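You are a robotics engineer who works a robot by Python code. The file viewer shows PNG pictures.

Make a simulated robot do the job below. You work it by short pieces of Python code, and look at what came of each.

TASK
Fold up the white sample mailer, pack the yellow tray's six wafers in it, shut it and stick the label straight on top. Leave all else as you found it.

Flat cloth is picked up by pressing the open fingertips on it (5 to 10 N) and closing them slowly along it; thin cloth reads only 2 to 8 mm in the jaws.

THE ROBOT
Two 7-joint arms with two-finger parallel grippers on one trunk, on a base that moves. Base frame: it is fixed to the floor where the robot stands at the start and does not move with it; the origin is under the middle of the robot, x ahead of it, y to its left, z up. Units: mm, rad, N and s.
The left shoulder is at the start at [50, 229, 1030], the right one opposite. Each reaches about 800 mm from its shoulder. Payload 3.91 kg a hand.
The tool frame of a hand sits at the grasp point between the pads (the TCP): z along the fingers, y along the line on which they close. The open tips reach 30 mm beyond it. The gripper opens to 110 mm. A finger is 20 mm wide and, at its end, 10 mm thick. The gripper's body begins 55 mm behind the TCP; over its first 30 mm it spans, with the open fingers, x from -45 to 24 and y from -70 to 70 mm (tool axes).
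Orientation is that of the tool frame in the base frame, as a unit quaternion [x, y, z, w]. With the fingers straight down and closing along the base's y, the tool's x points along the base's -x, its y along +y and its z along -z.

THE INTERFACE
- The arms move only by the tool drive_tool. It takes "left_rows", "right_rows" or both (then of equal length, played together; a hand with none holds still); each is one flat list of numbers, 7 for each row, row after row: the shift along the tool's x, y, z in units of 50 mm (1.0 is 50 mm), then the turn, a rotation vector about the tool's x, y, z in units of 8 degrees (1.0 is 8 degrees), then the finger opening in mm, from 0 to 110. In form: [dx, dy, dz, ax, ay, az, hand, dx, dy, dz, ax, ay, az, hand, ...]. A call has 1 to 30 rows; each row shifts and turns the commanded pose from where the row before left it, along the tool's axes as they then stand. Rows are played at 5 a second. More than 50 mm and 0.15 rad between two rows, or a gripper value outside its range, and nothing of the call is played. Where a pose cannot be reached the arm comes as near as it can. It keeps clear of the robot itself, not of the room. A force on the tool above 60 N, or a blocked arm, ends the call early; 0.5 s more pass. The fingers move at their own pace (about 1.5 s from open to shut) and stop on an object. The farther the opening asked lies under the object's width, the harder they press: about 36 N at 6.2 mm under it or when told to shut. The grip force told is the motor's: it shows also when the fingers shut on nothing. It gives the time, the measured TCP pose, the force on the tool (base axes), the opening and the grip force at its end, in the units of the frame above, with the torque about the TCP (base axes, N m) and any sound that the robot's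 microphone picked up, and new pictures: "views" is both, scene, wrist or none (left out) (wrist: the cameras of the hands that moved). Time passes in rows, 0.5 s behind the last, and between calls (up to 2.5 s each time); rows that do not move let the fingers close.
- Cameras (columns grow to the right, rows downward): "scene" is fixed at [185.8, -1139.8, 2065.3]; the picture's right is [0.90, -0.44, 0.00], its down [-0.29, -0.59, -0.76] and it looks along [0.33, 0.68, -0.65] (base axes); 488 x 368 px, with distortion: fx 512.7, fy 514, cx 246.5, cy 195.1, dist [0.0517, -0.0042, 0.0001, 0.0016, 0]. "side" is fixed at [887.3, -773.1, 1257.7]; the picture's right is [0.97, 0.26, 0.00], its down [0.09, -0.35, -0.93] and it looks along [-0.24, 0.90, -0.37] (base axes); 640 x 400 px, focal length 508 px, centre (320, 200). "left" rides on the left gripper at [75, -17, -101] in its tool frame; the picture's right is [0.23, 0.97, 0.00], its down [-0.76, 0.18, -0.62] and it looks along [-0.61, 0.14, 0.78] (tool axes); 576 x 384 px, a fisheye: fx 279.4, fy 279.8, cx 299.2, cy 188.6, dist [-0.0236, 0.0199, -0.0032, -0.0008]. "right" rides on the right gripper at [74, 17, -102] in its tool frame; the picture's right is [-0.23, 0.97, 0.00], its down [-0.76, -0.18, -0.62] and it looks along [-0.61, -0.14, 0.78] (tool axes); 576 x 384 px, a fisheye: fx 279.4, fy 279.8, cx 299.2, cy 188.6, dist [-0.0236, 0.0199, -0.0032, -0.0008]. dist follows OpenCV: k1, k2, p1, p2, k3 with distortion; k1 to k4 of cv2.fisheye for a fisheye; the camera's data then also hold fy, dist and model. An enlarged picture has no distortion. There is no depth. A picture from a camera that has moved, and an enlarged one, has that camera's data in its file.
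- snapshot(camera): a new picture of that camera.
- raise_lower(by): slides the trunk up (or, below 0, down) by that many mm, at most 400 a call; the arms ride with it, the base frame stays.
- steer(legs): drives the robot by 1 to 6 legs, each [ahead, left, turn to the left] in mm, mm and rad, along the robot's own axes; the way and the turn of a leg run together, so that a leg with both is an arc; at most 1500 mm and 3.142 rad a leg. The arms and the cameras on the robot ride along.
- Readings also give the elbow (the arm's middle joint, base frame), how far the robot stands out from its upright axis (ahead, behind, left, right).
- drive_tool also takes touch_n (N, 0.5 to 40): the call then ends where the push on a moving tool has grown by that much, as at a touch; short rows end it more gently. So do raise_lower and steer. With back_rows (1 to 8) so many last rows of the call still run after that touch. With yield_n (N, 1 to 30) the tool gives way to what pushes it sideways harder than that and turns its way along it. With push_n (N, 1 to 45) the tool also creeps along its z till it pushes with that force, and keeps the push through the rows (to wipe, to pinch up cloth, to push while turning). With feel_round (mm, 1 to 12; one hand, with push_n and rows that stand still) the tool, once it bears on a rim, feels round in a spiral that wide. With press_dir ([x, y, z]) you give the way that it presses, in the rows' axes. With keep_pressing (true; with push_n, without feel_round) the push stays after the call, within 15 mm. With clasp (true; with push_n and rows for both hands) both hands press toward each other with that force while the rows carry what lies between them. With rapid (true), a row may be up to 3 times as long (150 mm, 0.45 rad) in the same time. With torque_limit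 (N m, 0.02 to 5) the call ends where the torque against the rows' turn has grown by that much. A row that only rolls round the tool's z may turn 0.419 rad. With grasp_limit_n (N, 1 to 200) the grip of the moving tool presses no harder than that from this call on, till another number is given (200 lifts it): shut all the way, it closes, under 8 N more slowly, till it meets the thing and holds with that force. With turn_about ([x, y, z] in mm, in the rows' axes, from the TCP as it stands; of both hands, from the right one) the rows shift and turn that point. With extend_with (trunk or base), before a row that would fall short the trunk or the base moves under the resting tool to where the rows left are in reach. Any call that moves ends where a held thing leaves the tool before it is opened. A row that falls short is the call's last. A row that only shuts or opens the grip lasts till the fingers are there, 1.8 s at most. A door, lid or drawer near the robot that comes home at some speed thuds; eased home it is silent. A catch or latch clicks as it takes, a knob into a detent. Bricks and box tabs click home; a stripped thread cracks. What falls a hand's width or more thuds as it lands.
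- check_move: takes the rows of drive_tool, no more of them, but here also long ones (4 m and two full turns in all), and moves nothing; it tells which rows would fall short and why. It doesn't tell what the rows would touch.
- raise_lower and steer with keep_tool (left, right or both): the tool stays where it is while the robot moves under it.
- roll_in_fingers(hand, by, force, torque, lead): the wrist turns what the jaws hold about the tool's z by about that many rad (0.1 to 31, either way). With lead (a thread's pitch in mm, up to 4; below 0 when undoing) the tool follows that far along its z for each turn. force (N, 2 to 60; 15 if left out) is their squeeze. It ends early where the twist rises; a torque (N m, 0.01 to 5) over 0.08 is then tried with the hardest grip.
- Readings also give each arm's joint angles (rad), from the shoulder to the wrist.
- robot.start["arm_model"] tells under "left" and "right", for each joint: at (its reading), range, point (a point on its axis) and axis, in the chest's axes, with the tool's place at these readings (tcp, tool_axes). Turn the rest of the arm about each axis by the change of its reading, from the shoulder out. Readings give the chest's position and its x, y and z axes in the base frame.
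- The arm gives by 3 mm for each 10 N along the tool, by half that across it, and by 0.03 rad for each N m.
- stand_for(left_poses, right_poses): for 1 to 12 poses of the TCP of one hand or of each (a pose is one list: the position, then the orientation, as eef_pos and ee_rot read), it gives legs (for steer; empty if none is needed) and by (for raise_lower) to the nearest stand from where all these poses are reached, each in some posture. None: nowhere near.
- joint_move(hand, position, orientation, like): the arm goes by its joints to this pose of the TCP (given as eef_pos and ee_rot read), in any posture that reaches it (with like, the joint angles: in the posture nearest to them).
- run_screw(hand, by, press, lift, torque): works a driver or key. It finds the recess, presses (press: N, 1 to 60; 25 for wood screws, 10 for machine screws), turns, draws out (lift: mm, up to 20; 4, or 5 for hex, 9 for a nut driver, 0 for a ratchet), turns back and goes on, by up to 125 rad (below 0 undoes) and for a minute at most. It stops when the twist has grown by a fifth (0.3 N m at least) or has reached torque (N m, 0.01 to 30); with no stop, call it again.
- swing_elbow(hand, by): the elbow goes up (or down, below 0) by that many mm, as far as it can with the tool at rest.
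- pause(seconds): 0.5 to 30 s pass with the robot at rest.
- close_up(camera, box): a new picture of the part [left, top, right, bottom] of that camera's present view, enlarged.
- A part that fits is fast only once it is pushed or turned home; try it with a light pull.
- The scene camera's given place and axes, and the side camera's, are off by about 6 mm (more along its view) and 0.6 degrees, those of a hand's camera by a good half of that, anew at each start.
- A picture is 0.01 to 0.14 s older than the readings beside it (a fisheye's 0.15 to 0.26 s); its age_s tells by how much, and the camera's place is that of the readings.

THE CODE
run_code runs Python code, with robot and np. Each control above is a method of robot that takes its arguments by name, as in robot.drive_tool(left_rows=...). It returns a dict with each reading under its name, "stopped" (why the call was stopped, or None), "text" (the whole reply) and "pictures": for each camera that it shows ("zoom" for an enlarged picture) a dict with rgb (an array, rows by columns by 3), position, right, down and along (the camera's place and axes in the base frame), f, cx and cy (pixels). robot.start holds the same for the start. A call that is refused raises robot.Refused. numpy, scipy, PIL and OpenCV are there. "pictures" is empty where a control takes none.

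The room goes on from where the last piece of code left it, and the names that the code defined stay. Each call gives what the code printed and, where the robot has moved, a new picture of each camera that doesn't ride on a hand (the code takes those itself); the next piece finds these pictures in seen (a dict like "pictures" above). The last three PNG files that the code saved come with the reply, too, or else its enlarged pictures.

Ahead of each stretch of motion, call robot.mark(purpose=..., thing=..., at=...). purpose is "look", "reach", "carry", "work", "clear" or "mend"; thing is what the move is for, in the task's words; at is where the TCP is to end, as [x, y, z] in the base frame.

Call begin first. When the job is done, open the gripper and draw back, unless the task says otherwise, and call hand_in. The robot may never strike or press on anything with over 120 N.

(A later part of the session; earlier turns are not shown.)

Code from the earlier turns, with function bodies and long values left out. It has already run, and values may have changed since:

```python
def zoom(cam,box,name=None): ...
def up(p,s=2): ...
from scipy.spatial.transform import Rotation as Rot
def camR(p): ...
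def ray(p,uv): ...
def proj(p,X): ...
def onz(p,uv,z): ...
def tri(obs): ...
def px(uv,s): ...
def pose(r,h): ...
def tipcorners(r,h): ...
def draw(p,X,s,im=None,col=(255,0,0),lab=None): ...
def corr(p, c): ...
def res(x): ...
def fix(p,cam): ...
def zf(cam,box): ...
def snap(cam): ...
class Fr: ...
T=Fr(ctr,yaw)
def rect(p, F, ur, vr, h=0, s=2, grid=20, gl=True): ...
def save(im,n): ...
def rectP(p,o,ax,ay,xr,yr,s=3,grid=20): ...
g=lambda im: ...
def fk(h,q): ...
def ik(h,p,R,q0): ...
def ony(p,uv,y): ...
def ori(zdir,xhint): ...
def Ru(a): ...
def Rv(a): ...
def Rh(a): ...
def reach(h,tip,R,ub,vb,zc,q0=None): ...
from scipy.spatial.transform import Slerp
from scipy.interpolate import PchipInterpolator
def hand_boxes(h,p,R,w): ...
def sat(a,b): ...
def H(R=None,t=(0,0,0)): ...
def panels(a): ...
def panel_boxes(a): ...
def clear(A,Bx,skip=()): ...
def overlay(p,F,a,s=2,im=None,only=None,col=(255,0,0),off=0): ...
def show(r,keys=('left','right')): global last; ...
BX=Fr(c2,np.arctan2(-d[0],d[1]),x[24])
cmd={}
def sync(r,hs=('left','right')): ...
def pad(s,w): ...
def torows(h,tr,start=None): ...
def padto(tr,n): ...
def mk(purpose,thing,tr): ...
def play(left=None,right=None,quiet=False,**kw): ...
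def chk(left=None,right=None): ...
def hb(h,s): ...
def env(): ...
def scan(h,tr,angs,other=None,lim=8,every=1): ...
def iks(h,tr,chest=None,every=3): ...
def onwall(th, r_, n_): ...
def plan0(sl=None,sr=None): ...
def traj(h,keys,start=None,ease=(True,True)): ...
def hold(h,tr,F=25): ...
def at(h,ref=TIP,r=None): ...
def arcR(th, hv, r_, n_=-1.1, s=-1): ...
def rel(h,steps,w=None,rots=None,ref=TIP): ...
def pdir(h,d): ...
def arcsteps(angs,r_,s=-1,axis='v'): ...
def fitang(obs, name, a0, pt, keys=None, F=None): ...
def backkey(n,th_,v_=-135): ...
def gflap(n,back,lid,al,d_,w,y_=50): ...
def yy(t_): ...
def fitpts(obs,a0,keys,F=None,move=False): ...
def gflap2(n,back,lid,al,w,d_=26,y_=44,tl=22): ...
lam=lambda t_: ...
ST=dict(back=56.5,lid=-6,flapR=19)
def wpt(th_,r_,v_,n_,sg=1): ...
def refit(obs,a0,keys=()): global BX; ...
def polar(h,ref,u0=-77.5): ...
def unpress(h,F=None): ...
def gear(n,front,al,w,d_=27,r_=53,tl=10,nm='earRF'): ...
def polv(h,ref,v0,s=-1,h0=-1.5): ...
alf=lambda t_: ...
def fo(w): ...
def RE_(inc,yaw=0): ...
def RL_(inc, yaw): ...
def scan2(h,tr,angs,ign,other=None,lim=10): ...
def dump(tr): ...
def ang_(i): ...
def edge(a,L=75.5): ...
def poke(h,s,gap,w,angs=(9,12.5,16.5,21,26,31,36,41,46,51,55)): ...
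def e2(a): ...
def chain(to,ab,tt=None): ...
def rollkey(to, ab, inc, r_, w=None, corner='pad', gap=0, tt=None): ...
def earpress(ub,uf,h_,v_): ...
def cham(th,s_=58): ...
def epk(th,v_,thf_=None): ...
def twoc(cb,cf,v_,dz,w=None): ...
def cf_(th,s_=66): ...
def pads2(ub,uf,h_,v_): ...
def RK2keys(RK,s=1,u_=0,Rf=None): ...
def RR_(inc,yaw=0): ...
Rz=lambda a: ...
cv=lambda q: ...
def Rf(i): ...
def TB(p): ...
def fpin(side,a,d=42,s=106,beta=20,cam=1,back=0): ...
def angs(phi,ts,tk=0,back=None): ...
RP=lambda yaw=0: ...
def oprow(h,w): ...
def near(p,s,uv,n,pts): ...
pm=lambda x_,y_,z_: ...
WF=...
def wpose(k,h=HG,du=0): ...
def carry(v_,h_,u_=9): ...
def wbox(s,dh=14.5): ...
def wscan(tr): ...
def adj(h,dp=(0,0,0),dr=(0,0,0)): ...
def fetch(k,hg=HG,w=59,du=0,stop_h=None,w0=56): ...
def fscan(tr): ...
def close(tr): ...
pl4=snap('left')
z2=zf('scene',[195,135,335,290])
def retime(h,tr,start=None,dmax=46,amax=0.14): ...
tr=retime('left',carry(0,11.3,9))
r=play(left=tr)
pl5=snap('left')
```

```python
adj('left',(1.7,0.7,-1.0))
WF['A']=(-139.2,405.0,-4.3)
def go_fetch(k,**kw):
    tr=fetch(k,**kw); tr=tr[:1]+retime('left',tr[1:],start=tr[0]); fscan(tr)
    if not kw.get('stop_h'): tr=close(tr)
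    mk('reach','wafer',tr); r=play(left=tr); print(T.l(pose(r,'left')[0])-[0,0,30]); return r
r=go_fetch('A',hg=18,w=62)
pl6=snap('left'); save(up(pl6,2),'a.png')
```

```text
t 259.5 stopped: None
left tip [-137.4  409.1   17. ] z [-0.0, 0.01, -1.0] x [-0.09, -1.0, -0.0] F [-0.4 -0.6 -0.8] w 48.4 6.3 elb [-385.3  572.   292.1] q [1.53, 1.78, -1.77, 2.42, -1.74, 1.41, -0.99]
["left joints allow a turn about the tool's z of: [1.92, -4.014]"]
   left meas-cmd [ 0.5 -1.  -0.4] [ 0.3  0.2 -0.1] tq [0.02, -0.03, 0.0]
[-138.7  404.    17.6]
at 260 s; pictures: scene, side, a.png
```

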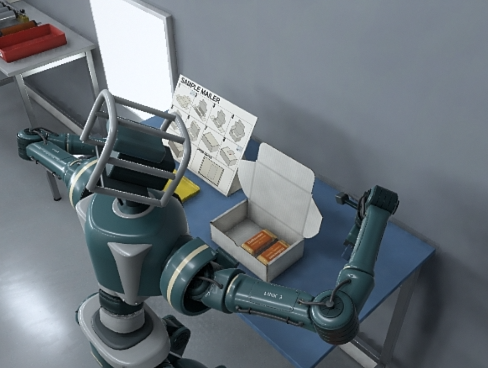

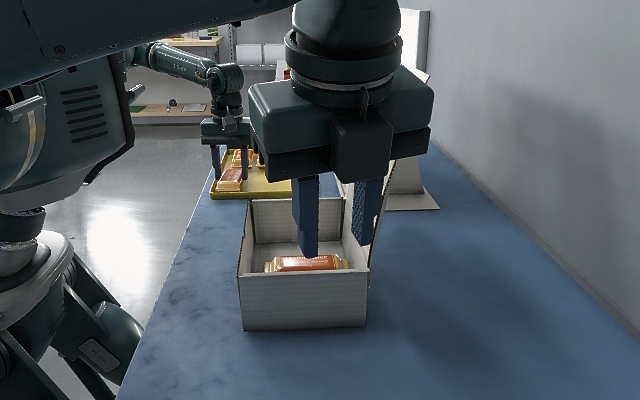

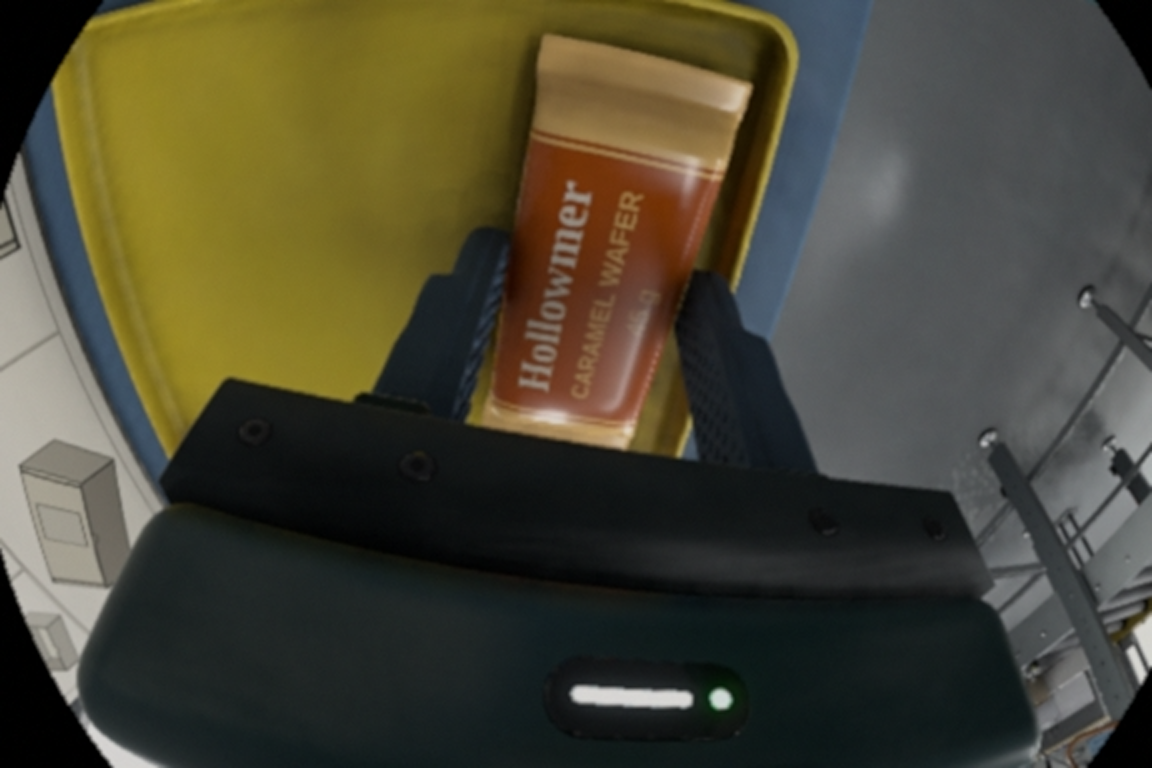

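```python
def go_carry(v_,h_,u_):
    tr=retime('left',carry(v_,h_,u_)); 
    mk('carry','wafer',tr); return play(left=tr)
tr=retime('left',carry(69,15.6,8)); wscan(tr)
r=go_carry(69,15.6,7.5)
pl7=snap('left'); save(up(pl7,2),'a.png')
```

```text
14 [(9.7, 'wafer', 'back'), (10.0, 'wafer', 'lid')]
15 [(7.8, 'wafer', 'back'), (9.2, 'wafer', 'lid')]
16 [(6.4, 'wafer', 'back'), (8.5, 'F+', 'inL'), (10.0, 'F+', 'topL')]
17 [(4.9, 'wafer', 'back'), (8.5, 'F+', 'inL'), (10.0, 'F+', 'topL')]
18 [(4.2, 'wafer', 'back'), (8.5, 'F+', 'inL'), (10.0, 'F+', 'topL')]
t 263.6 stopped: None
left tip [ 8.7 67.2 16.6] z [-0.0, -0.0, -1.0] x [-1.0, 0.0, 0.0] F [ 0.8 -0.4  1.9] w 48.8 6.7 elb [-46.1 357.8 287.8] q [1.55, 0.37, -1.74, 1.81, -1.63, 1.41, -1.68]
["left joints allow a turn about the tool's z of: [1.222, -4.712]"]
   left meas-cmd [ 1.2 -1.7  1. ] [-0.1  0.  -0. ] tq [0.02, 0.03, 0.01]
at 264 s; pictures: scene, side, a.png
```

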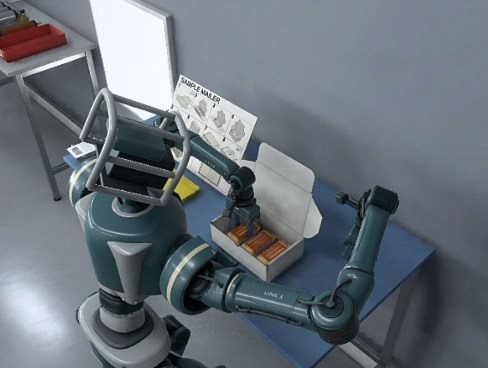

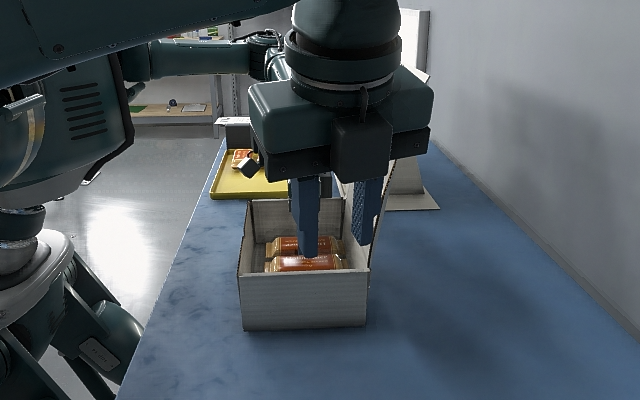

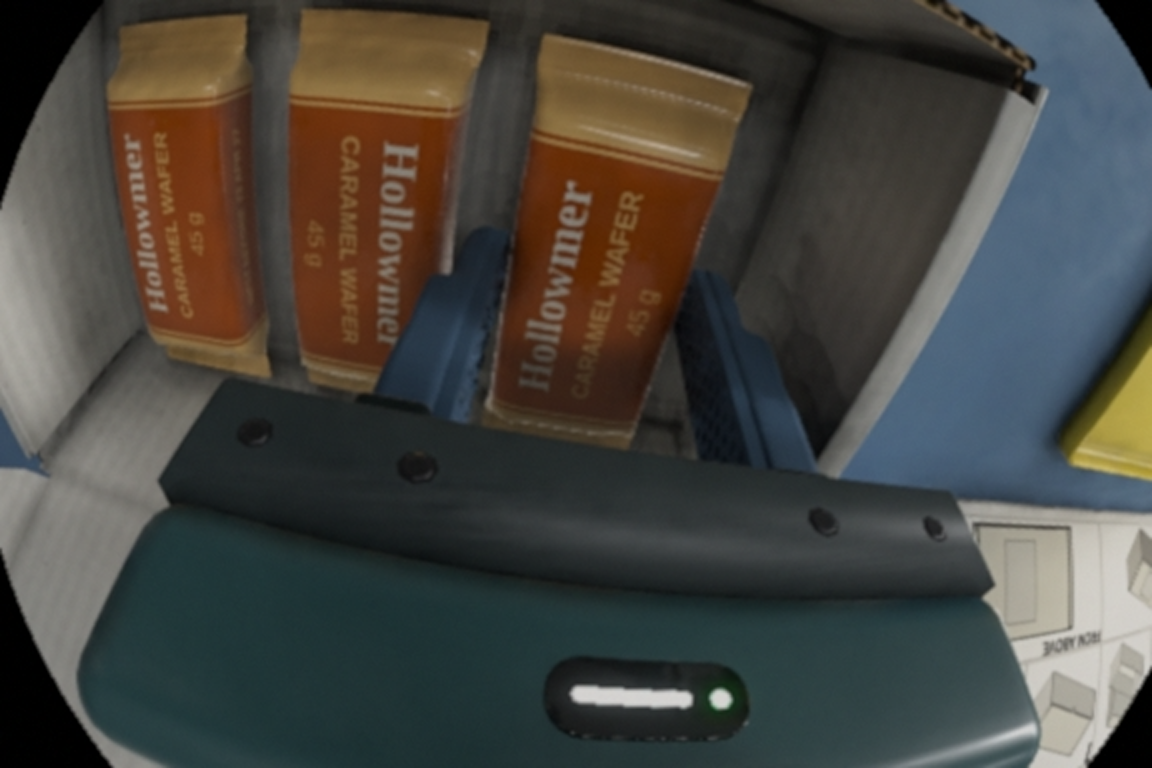

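```python
WF['F']=(11.5,571.5,-1.2)
r=go_fetch('F',hg=18,w=62,stop_h=48,w0=55)
pl8=snap('left'); save(up(pl8,2),'a.png')
save(rect(pl8,T,(-200,80),(470,700),h=14.5,s=3.5),'b.png')
```

```text
0 [(7.0, 'F+', 'inL'), (8.5, 'F+', 'topL')]
1 [(6.8, 'F+', 'inL'), (8.3, 'F+', 'topL')]
t 268.4 stopped: None
left tip [ 13.9 573.6  47.4] z [-0.0, -0.0, -1.0] x [-0.04, -1.0, 0.0] F [-0.   0.5  0.2] w 62.7 0.1 elb [-287.1  569.   296.9] q [1.52, 1.47, -1.61, 1.52, -1.57, 1.48, -1.54]
["left joints allow a turn about the tool's z of: [1.396, -4.538]"]
   left meas-cmd [-1.4 -0.4  0. ] [-0.2  0.  -0.1] tq [-0.02, -0.02, 0.02]
[ 10.1 571.1  48. ]
at 268 s; pictures: scene, side, a.png, b.png
```

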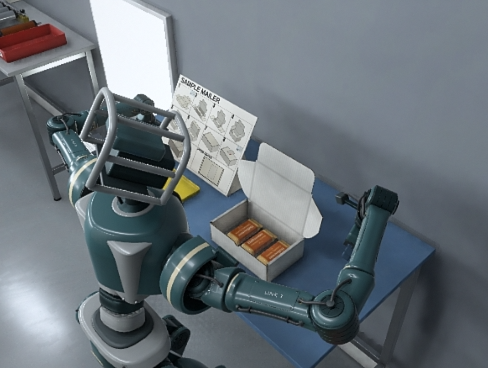

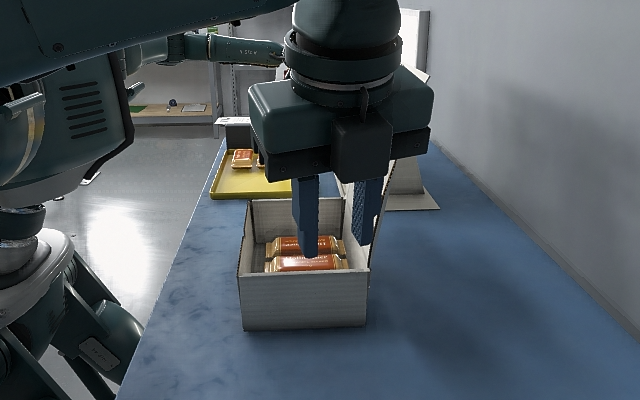

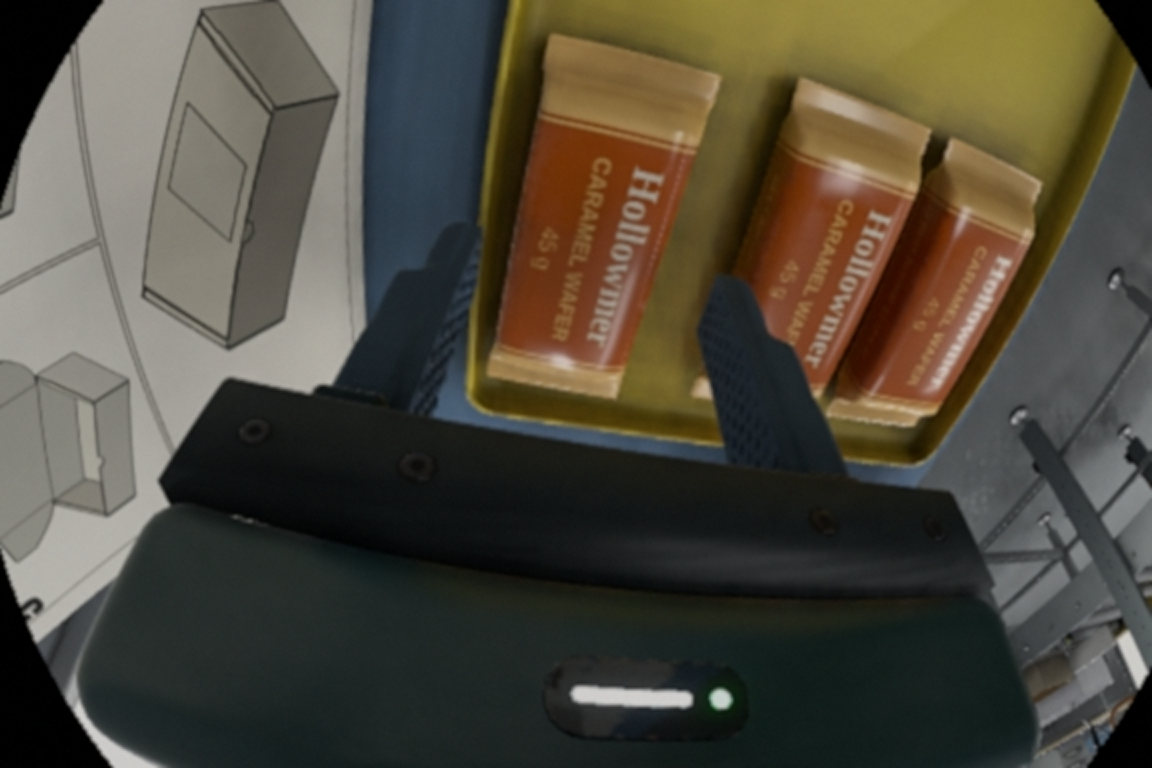

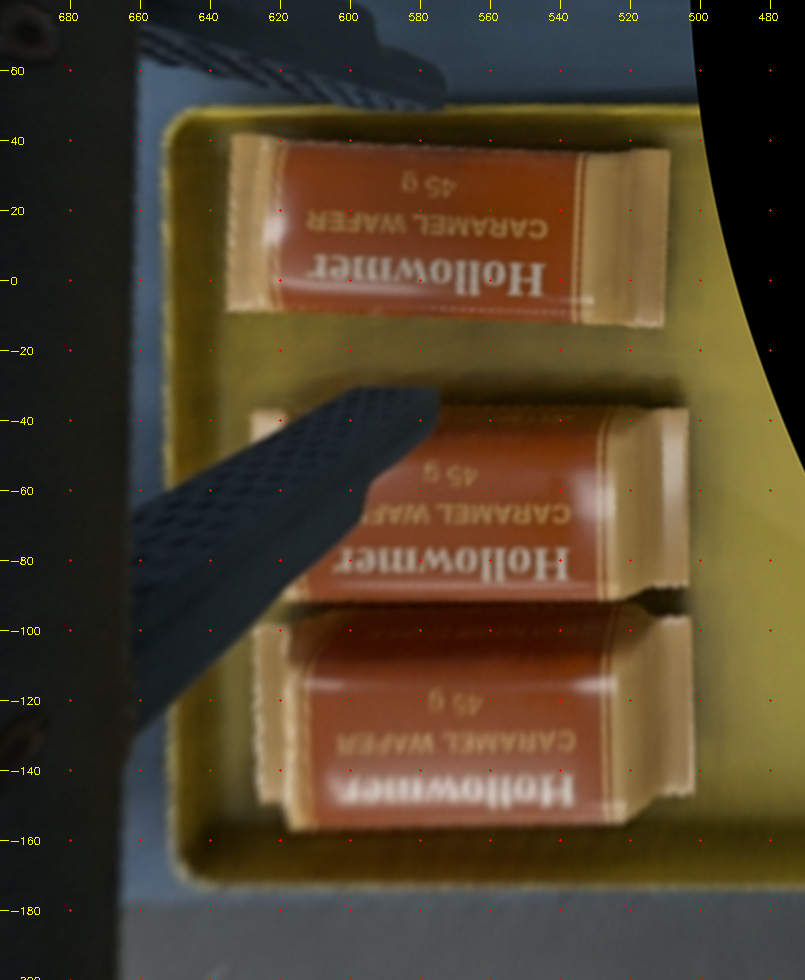

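```python
WF.update(F=(14.6,572.5,-2.1),E=(-63,565.6,0.6),D=(-124,564,1.2))
tr=close(traj('left',[(1,*wpose('F',37),62),(2,*wpose('F',17.5),62)]))
mk('reach','wafer',tr); r=play(left=tr); print(T.l(pose(r,'left')[0])-[0,0,30])
pl9=snap('left'); save(up(pl9,2),'a.png')
im=rect(pl7,BX,(-90,90),(-130,130),h=12.5,s=3.5); save(im,'b.png')
print(BX.l(tri([(pl5,px((309,147),2)),(pl7,px((146,134),2))])[0]),BX.l(tri([(pl5,px((465,18),2)),(pl7,px((246,15),2))])[0]),BX.l(tri([(pl5,px((272,12),2)),(pl7,px((123,23),2))])[0]))
```

```text
t 270.7 stopped: None
left tip [ 17.8 574.9  16.9] z [-0.01, -0.0, -1.0] x [-0.05, -1.0, 0.0] F [-0.4  0.1  0. ] w 48.3 9.0 elb [-282.5  569.2  291.9] q [1.46, 1.44, -1.64, 1.49, -1.57, 1.4, -1.56]
["left joints allow a turn about the tool's z of: [1.396, -4.538]"]
   left meas-cmd [-0.5 -0.1  0. ] [-0.1  0.3  0.2] tq [0.02, -0.03, -0.04]
[ 14.1 572.4  17.5]
[-14.9 -87.1   4.8] [-52.4 -48.8  -0.8] [ -52.  -108.3   -7.1]
at 271 s; pictures: scene, side, a.png, b.png
```

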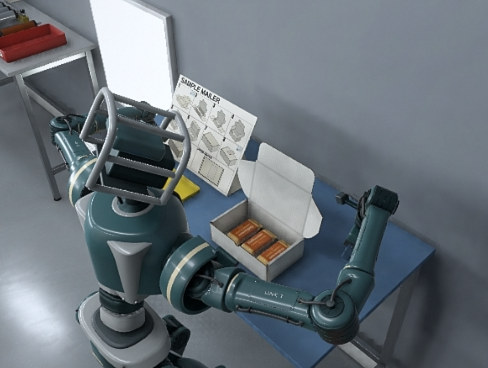

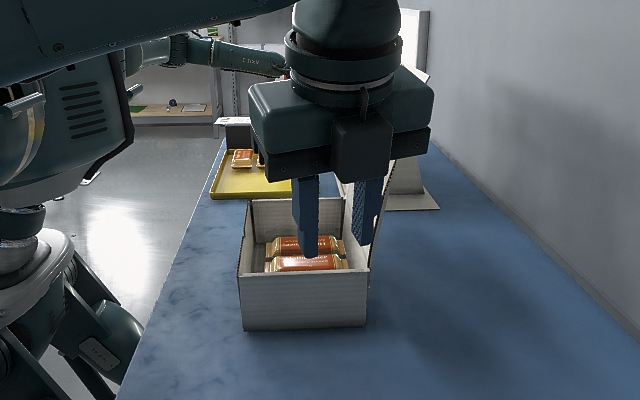

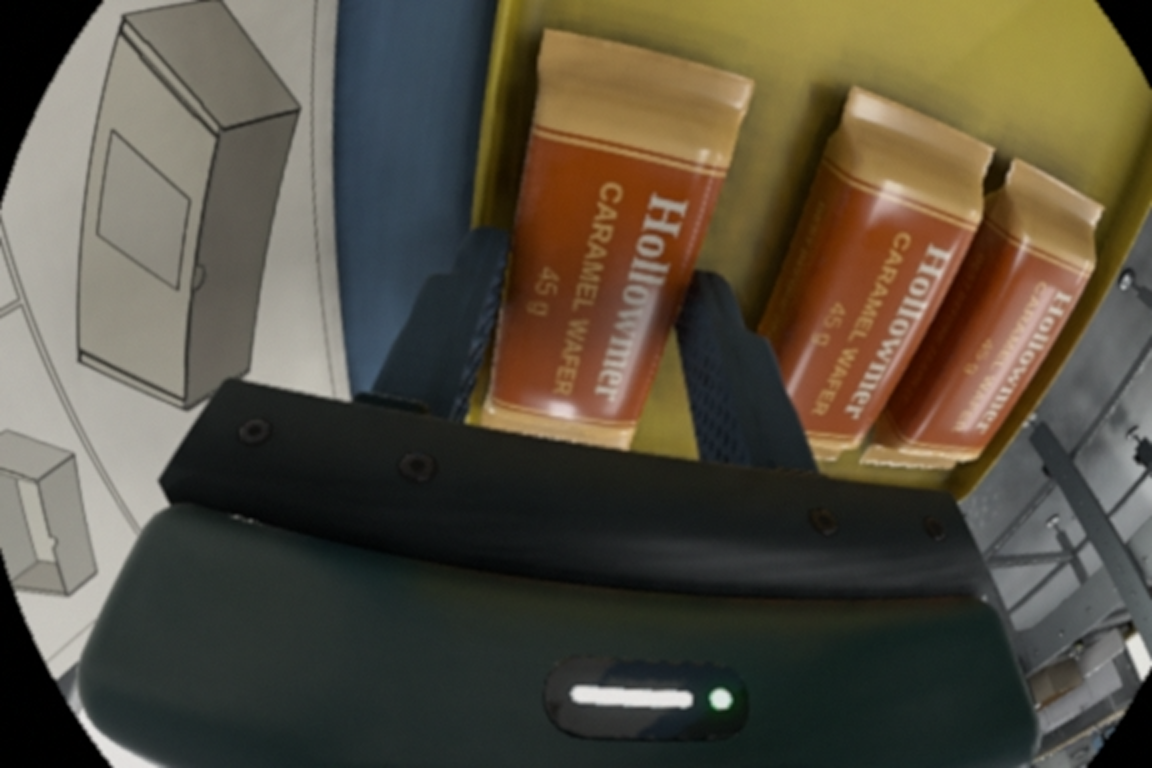

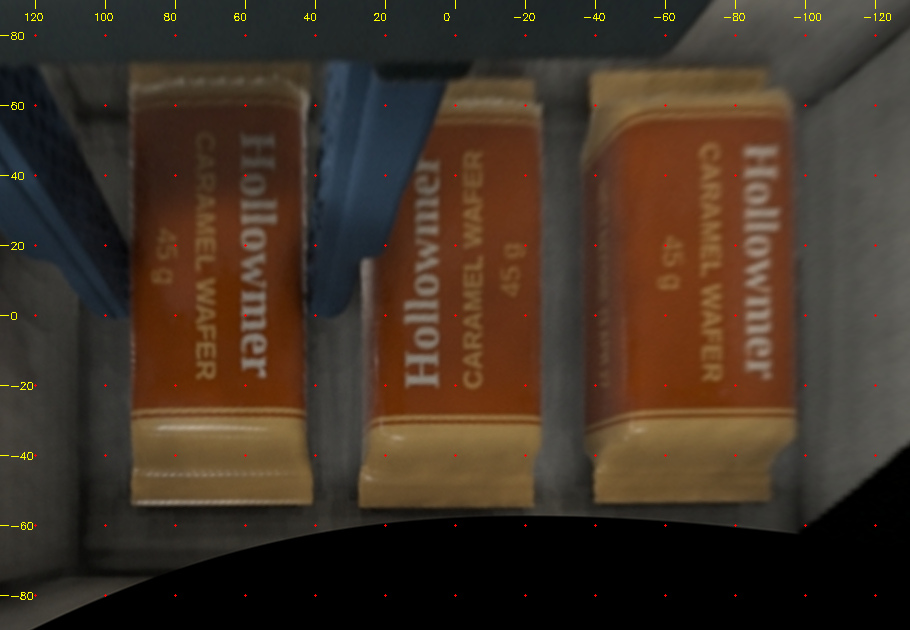

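```python
r=go_carry(-68,42.5,8)
pl10=snap('left'); save(up(pl10,2),'a.png'); z1=zf('side',[230,200,400,340]); save(up(z1,2),'b.png')
```

```text
t 275.9 stopped: None
left tip [  9.3 -68.8  42.5] z [-0.0, -0.0, -1.0] x [-1.0, 0.0, 0.0] F [0.8 0.6 0.1] w 48.3 9.0 elb [-33.5 223.8 283.3] q [1.52, -0.05, -1.63, 1.42, -1.61, 1.5, -1.65]
["left joints allow a turn about the tool's z of: [1.222, -4.712]"]
   left meas-cmd [ 1.3 -0.7  0. ] [-0.2  0.  -0. ] tq [-0.01, -0.02, 0.0]
at 276 s; pictures: scene, side, a.png, b.png
```

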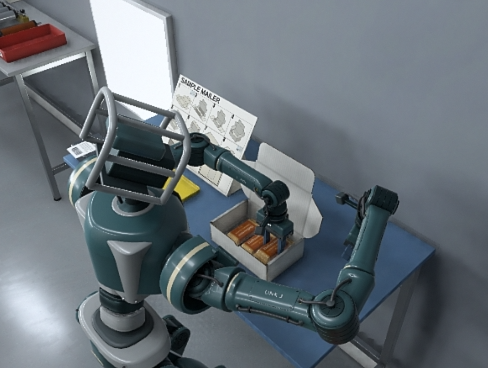

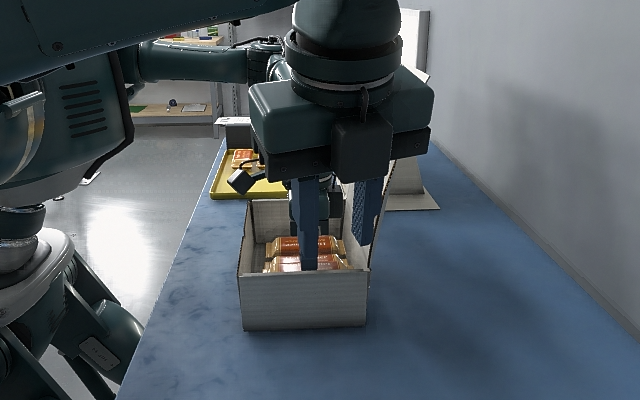

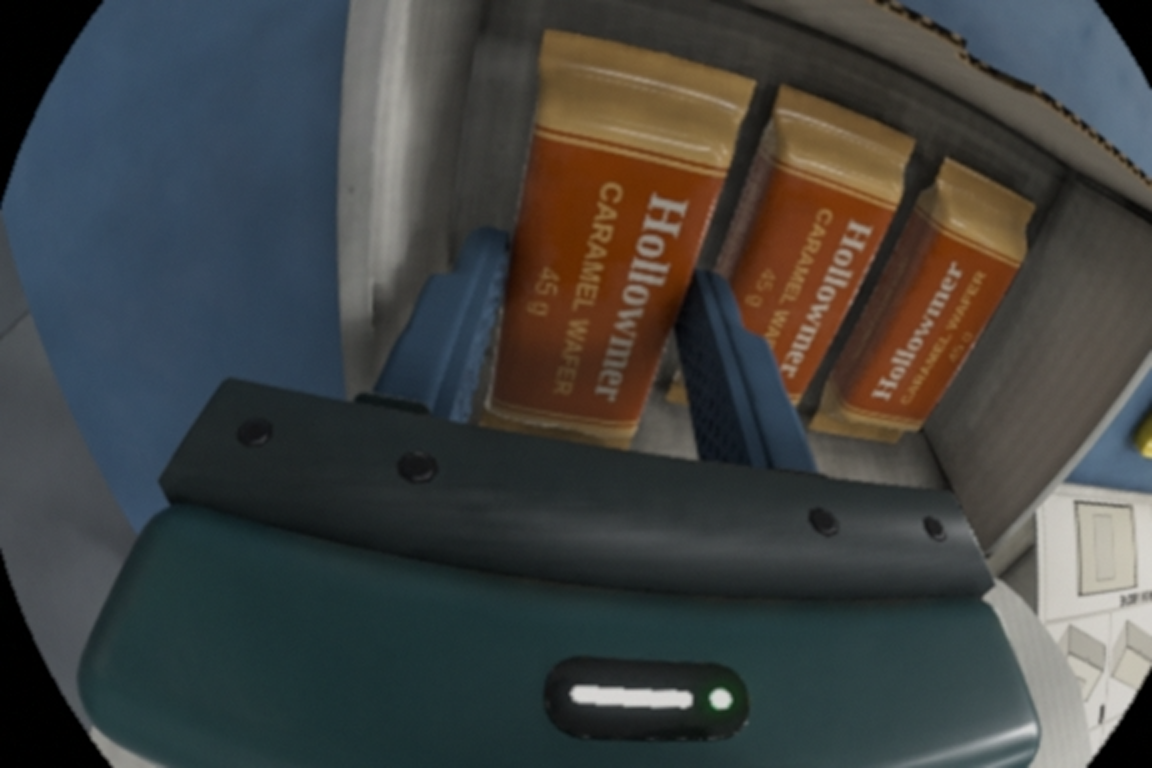

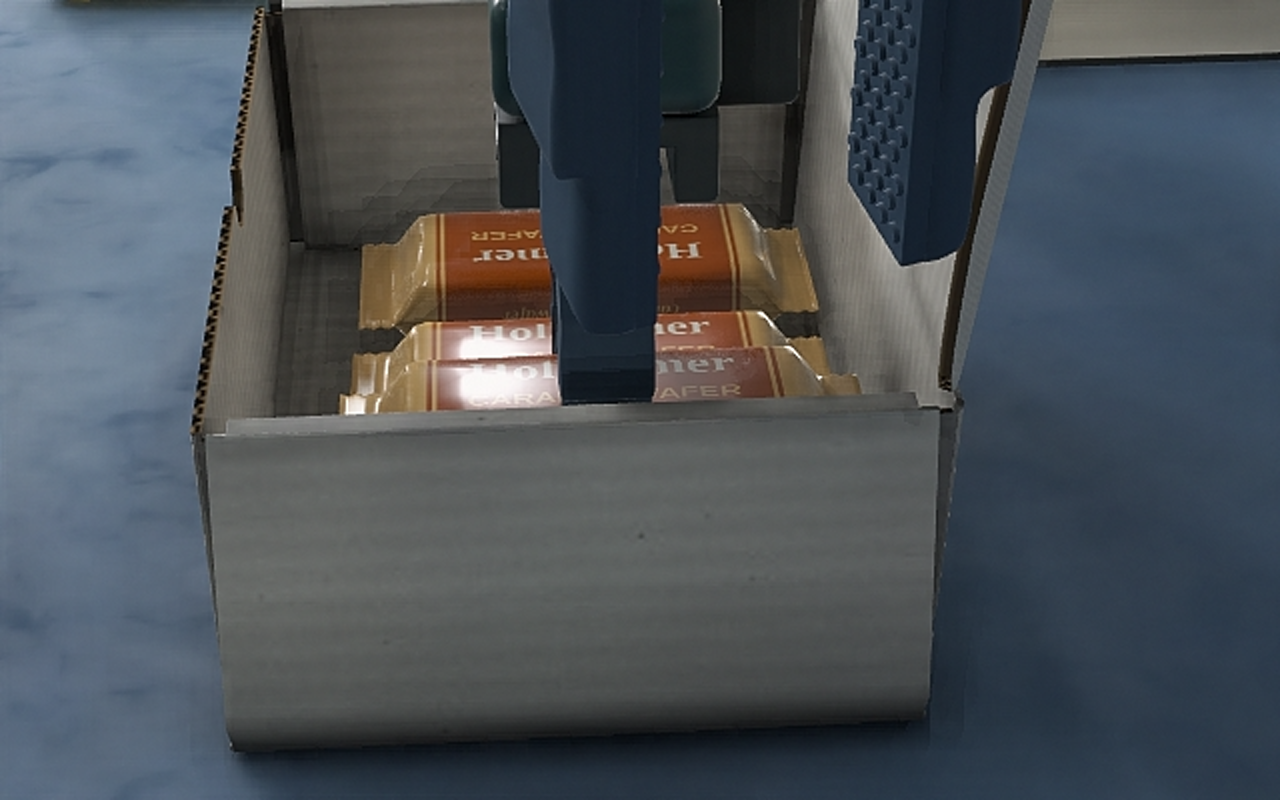

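```python
WF['E']=(-64,565.6,0.8)
r=go_fetch('E',hg=16,w=58,du=4,stop_h=38,w0=55)
pl11=snap('left'); 
im=rect(pl11,T,(-170,-10),(480,660),h=14.5,s=5)
save(im,'b.png'); save(up(pl11,2),'a.png'); z1=zf('side',[210,120,290,190]); save(up(z1,2),'c.png')
```

```text
0 [(8.0, 'F-', 'inR')]
t 281.3 stopped: None
left tip [-55.9 569.9  35.4] z [0.0, -0.0, -1.0] x [-0.0, -1.0, 0.0] F [ 0.1 -0.1  0.4] w 57.8 0.0 elb [-355.7  572.8  300.7] q [1.4, 1.7, -1.55, 1.78, -1.58, 1.42, -1.47]
["left joints allow a turn about the tool's z of: [1.396, -4.363]"]
   left meas-cmd [ 0.4  0.7 -2. ] [-0.1 -0.1 -0.2] tq [-0.02, -0.02, 0.02]
[-59.7 566.3  36. ]
at 281 s; pictures: scene, side, b.png, a.png, c.png
```

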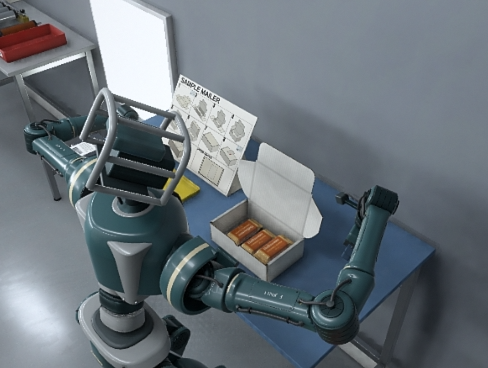

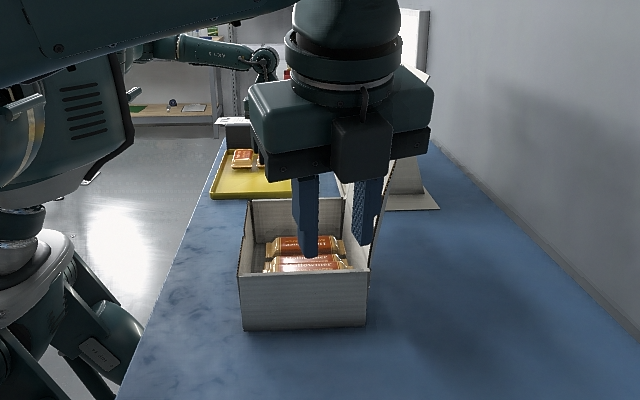

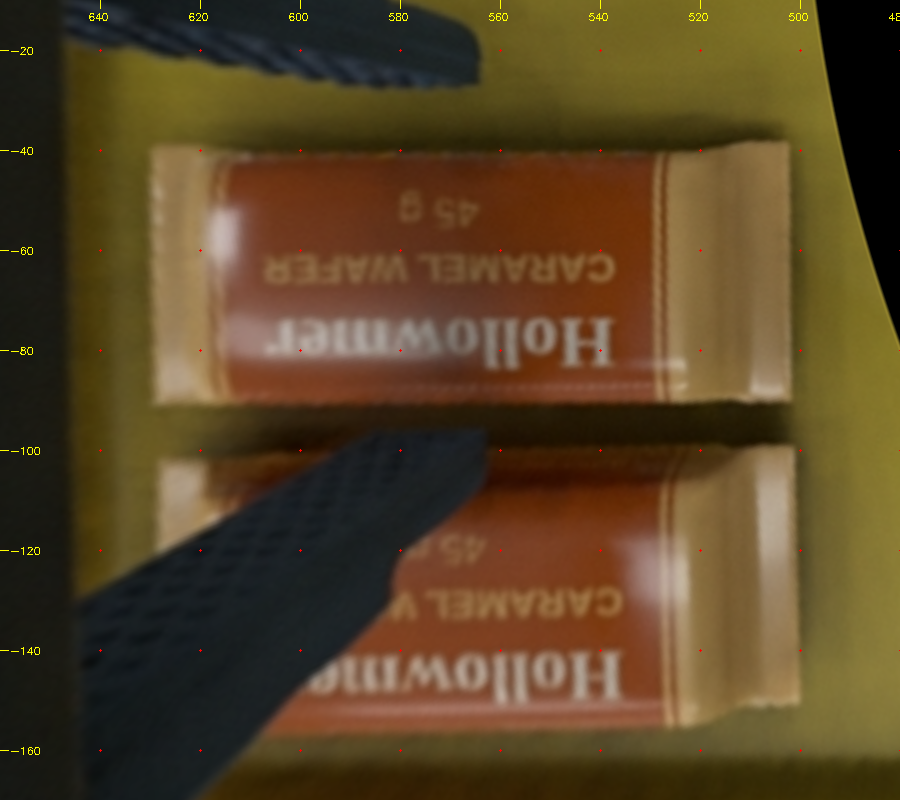

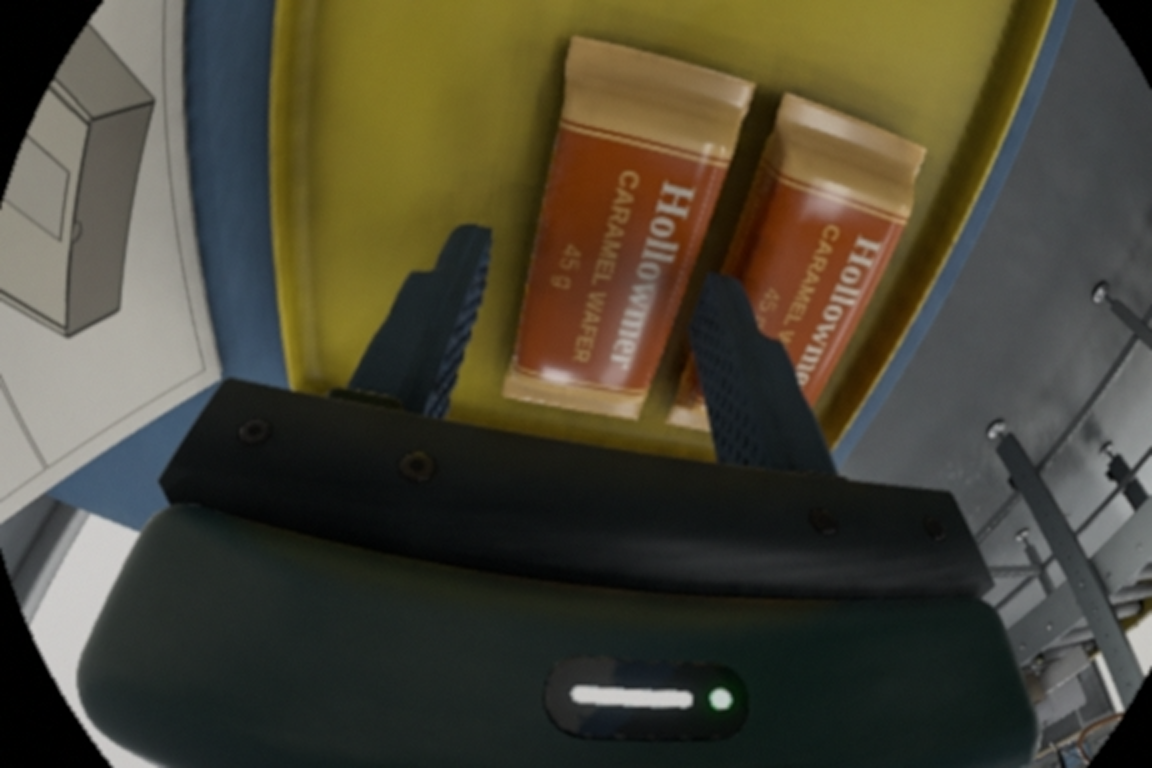

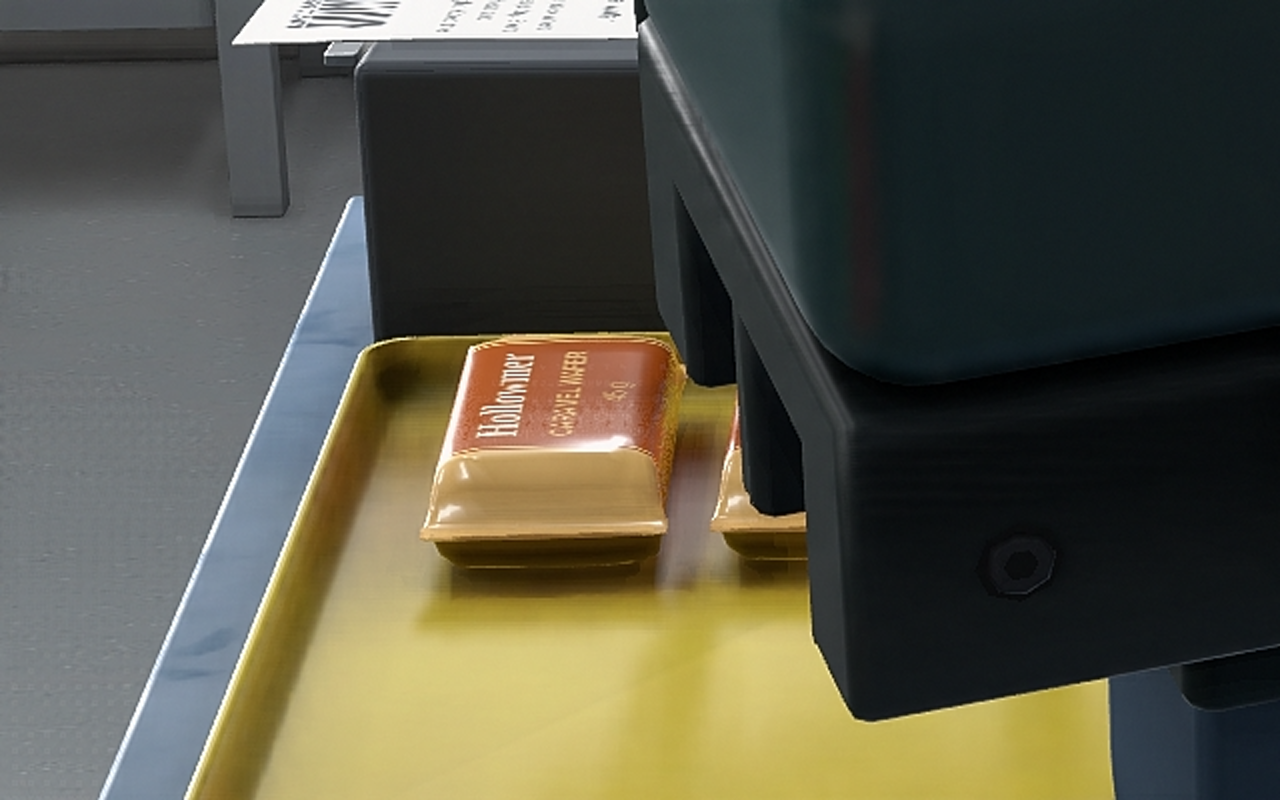

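```python
tr=rel('left',[(-1.6,0,-3),(-0.4,0,-5),(0,0,-5),(0,0,-5),(0,0,-3)])
mk('reach','wafer',tr); r=play(left=tr,touch_n=5)
if not r['stopped']:
    r=play(left=oprow('left',0)); print(T.l(pose(r,'left')[0])-[0,0,30])
pl12=snap('left'); save(up(pl12,2),'a.png'); save(rect(pl12,T,(-170,-10),(480,660),h=14.5,s=5),'b.png')
```

```text
t 282.8 stopped: None
left tip [-57.2 571.2  15.5] z [0.0, -0.0, -1.0] x [-0.0, -1.0, 0.0] F [0.5 0.5 1.9] w 57.8 0.1 elb [-356.9  573.5  301.8] q [1.37, 1.69, -1.58, 1.77, -1.59, 1.35, -1.47]
["left joints allow a turn about the tool's z of: [1.396, -4.363]"]
   left meas-cmd [ 0.9  2.  -0.9] [-0.1 -0.2 -0.2] tq [-0.02, 0.05, 0.0]
t 283.7 stopped: None
left tip [-57.3 571.1  15.1] z [0.0, -0.0, -1.0] x [-0.0, -1.0, 0.0] F [ 1.   0.1 -0.4] w 49.8 10.6 elb [-356.9  573.5  301.8] q [1.36, 1.69, -1.58, 1.77, -1.59, 1.35, -1.47]
["left joints allow a turn about the tool's z of: [1.396, -4.363]"]
   left meas-cmd [ 0.9  1.8 -1.3] [-0.1 -0.2 -0.2] tq [0.01, -0.01, -0.03]
[-61.2 567.4  15.7]
at 284 s; pictures: scene, side, a.png, b.png
```

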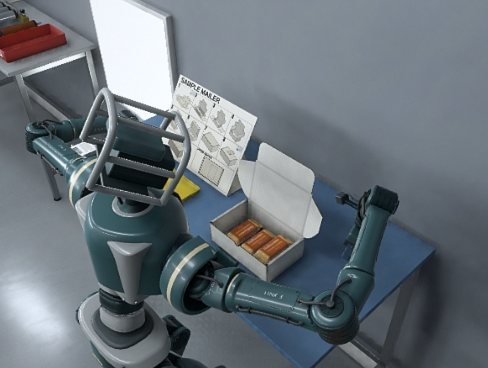

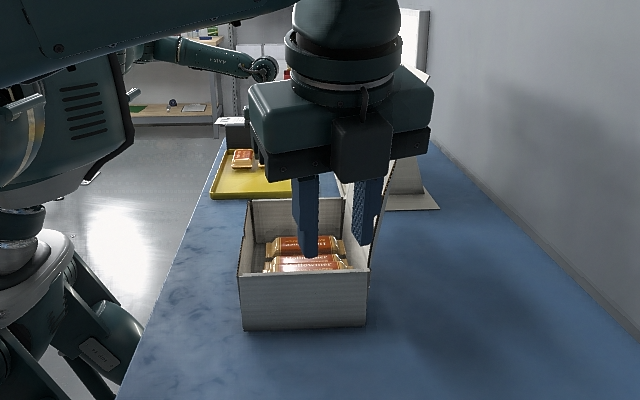

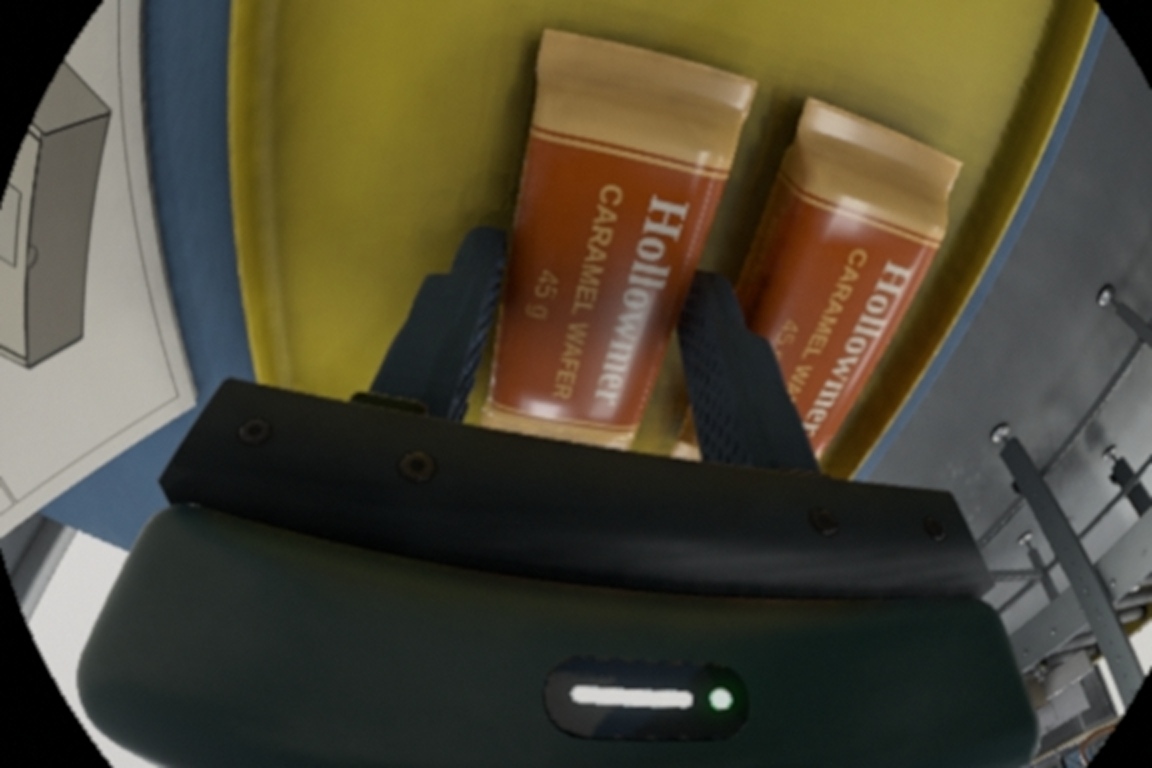

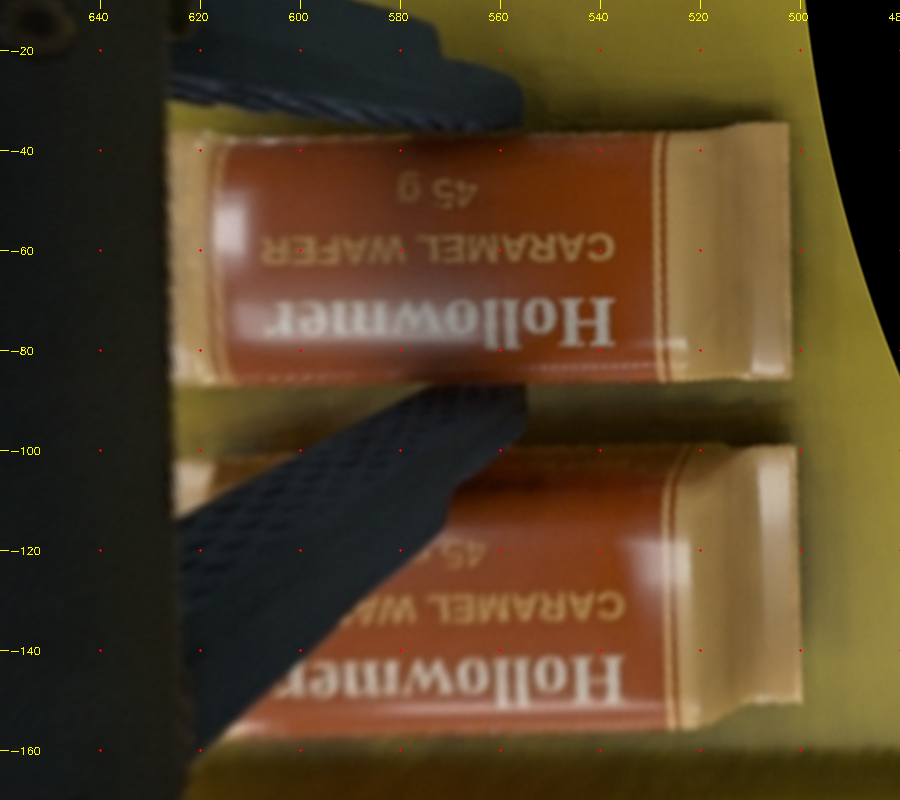

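```python
r=go_carry(0.5,40.5,9)
if not r['stopped'] and abs(r['left_contact_force'][2])<8 and r['left_grip_width']>45:
    WF['D']=(-127.3,563.5,1.2)
    r=go_fetch('D',hg=18,w=60,w0=55)
pl13=snap('left'); save(up(pl13,2),'a.png'); z2=zf('scene',[195,135,335,290]); save(overlay(z2,BX,ST,2,only=['front','topR','topL','lid']),'b.png')
```

```text
t 288.5 stopped: None
left tip [ 9.7  1.2 39.3] z [-0.0, -0.0, -1.0] x [-1.0, -0.0, 0.0] F [-0.1 -0.9 -0.1] w 49.7 9.6 elb [-32.9 296.2 263.8] q [1.46, 0.17, -1.56, 1.65, -1.68, 1.57, -1.65]
["left joints allow a turn about the tool's z of: [1.222, -4.712]"]
   left meas-cmd [ 0.7  0.7 -1.2] [-0.1  0.1  0.2] tq [0.01, -0.01, -0.01]
t 294.8 stopped: None
left tip [-122.5  569.5   16.3] z [0.0, 0.0, -1.0] x [0.0, -1.0, -0.0] F [ 0.6 -1.1 -0.1] w 48.4 8.8 elb [-418.8  565.3  311. ] q [1.39, 1.9, -1.63, 1.95, -1.6, 1.33, -1.49]
["left joints allow a turn about the tool's z of: [1.396, -4.363]"]
   left meas-cmd [ 1.1  1.3 -1.1] [ 0.1 -0.1 -0.2] tq [0.05, -0.01, 0.01]
[-126.2  564.8   16.9]
at 295 s; pictures: scene, side, a.png, b.png
```

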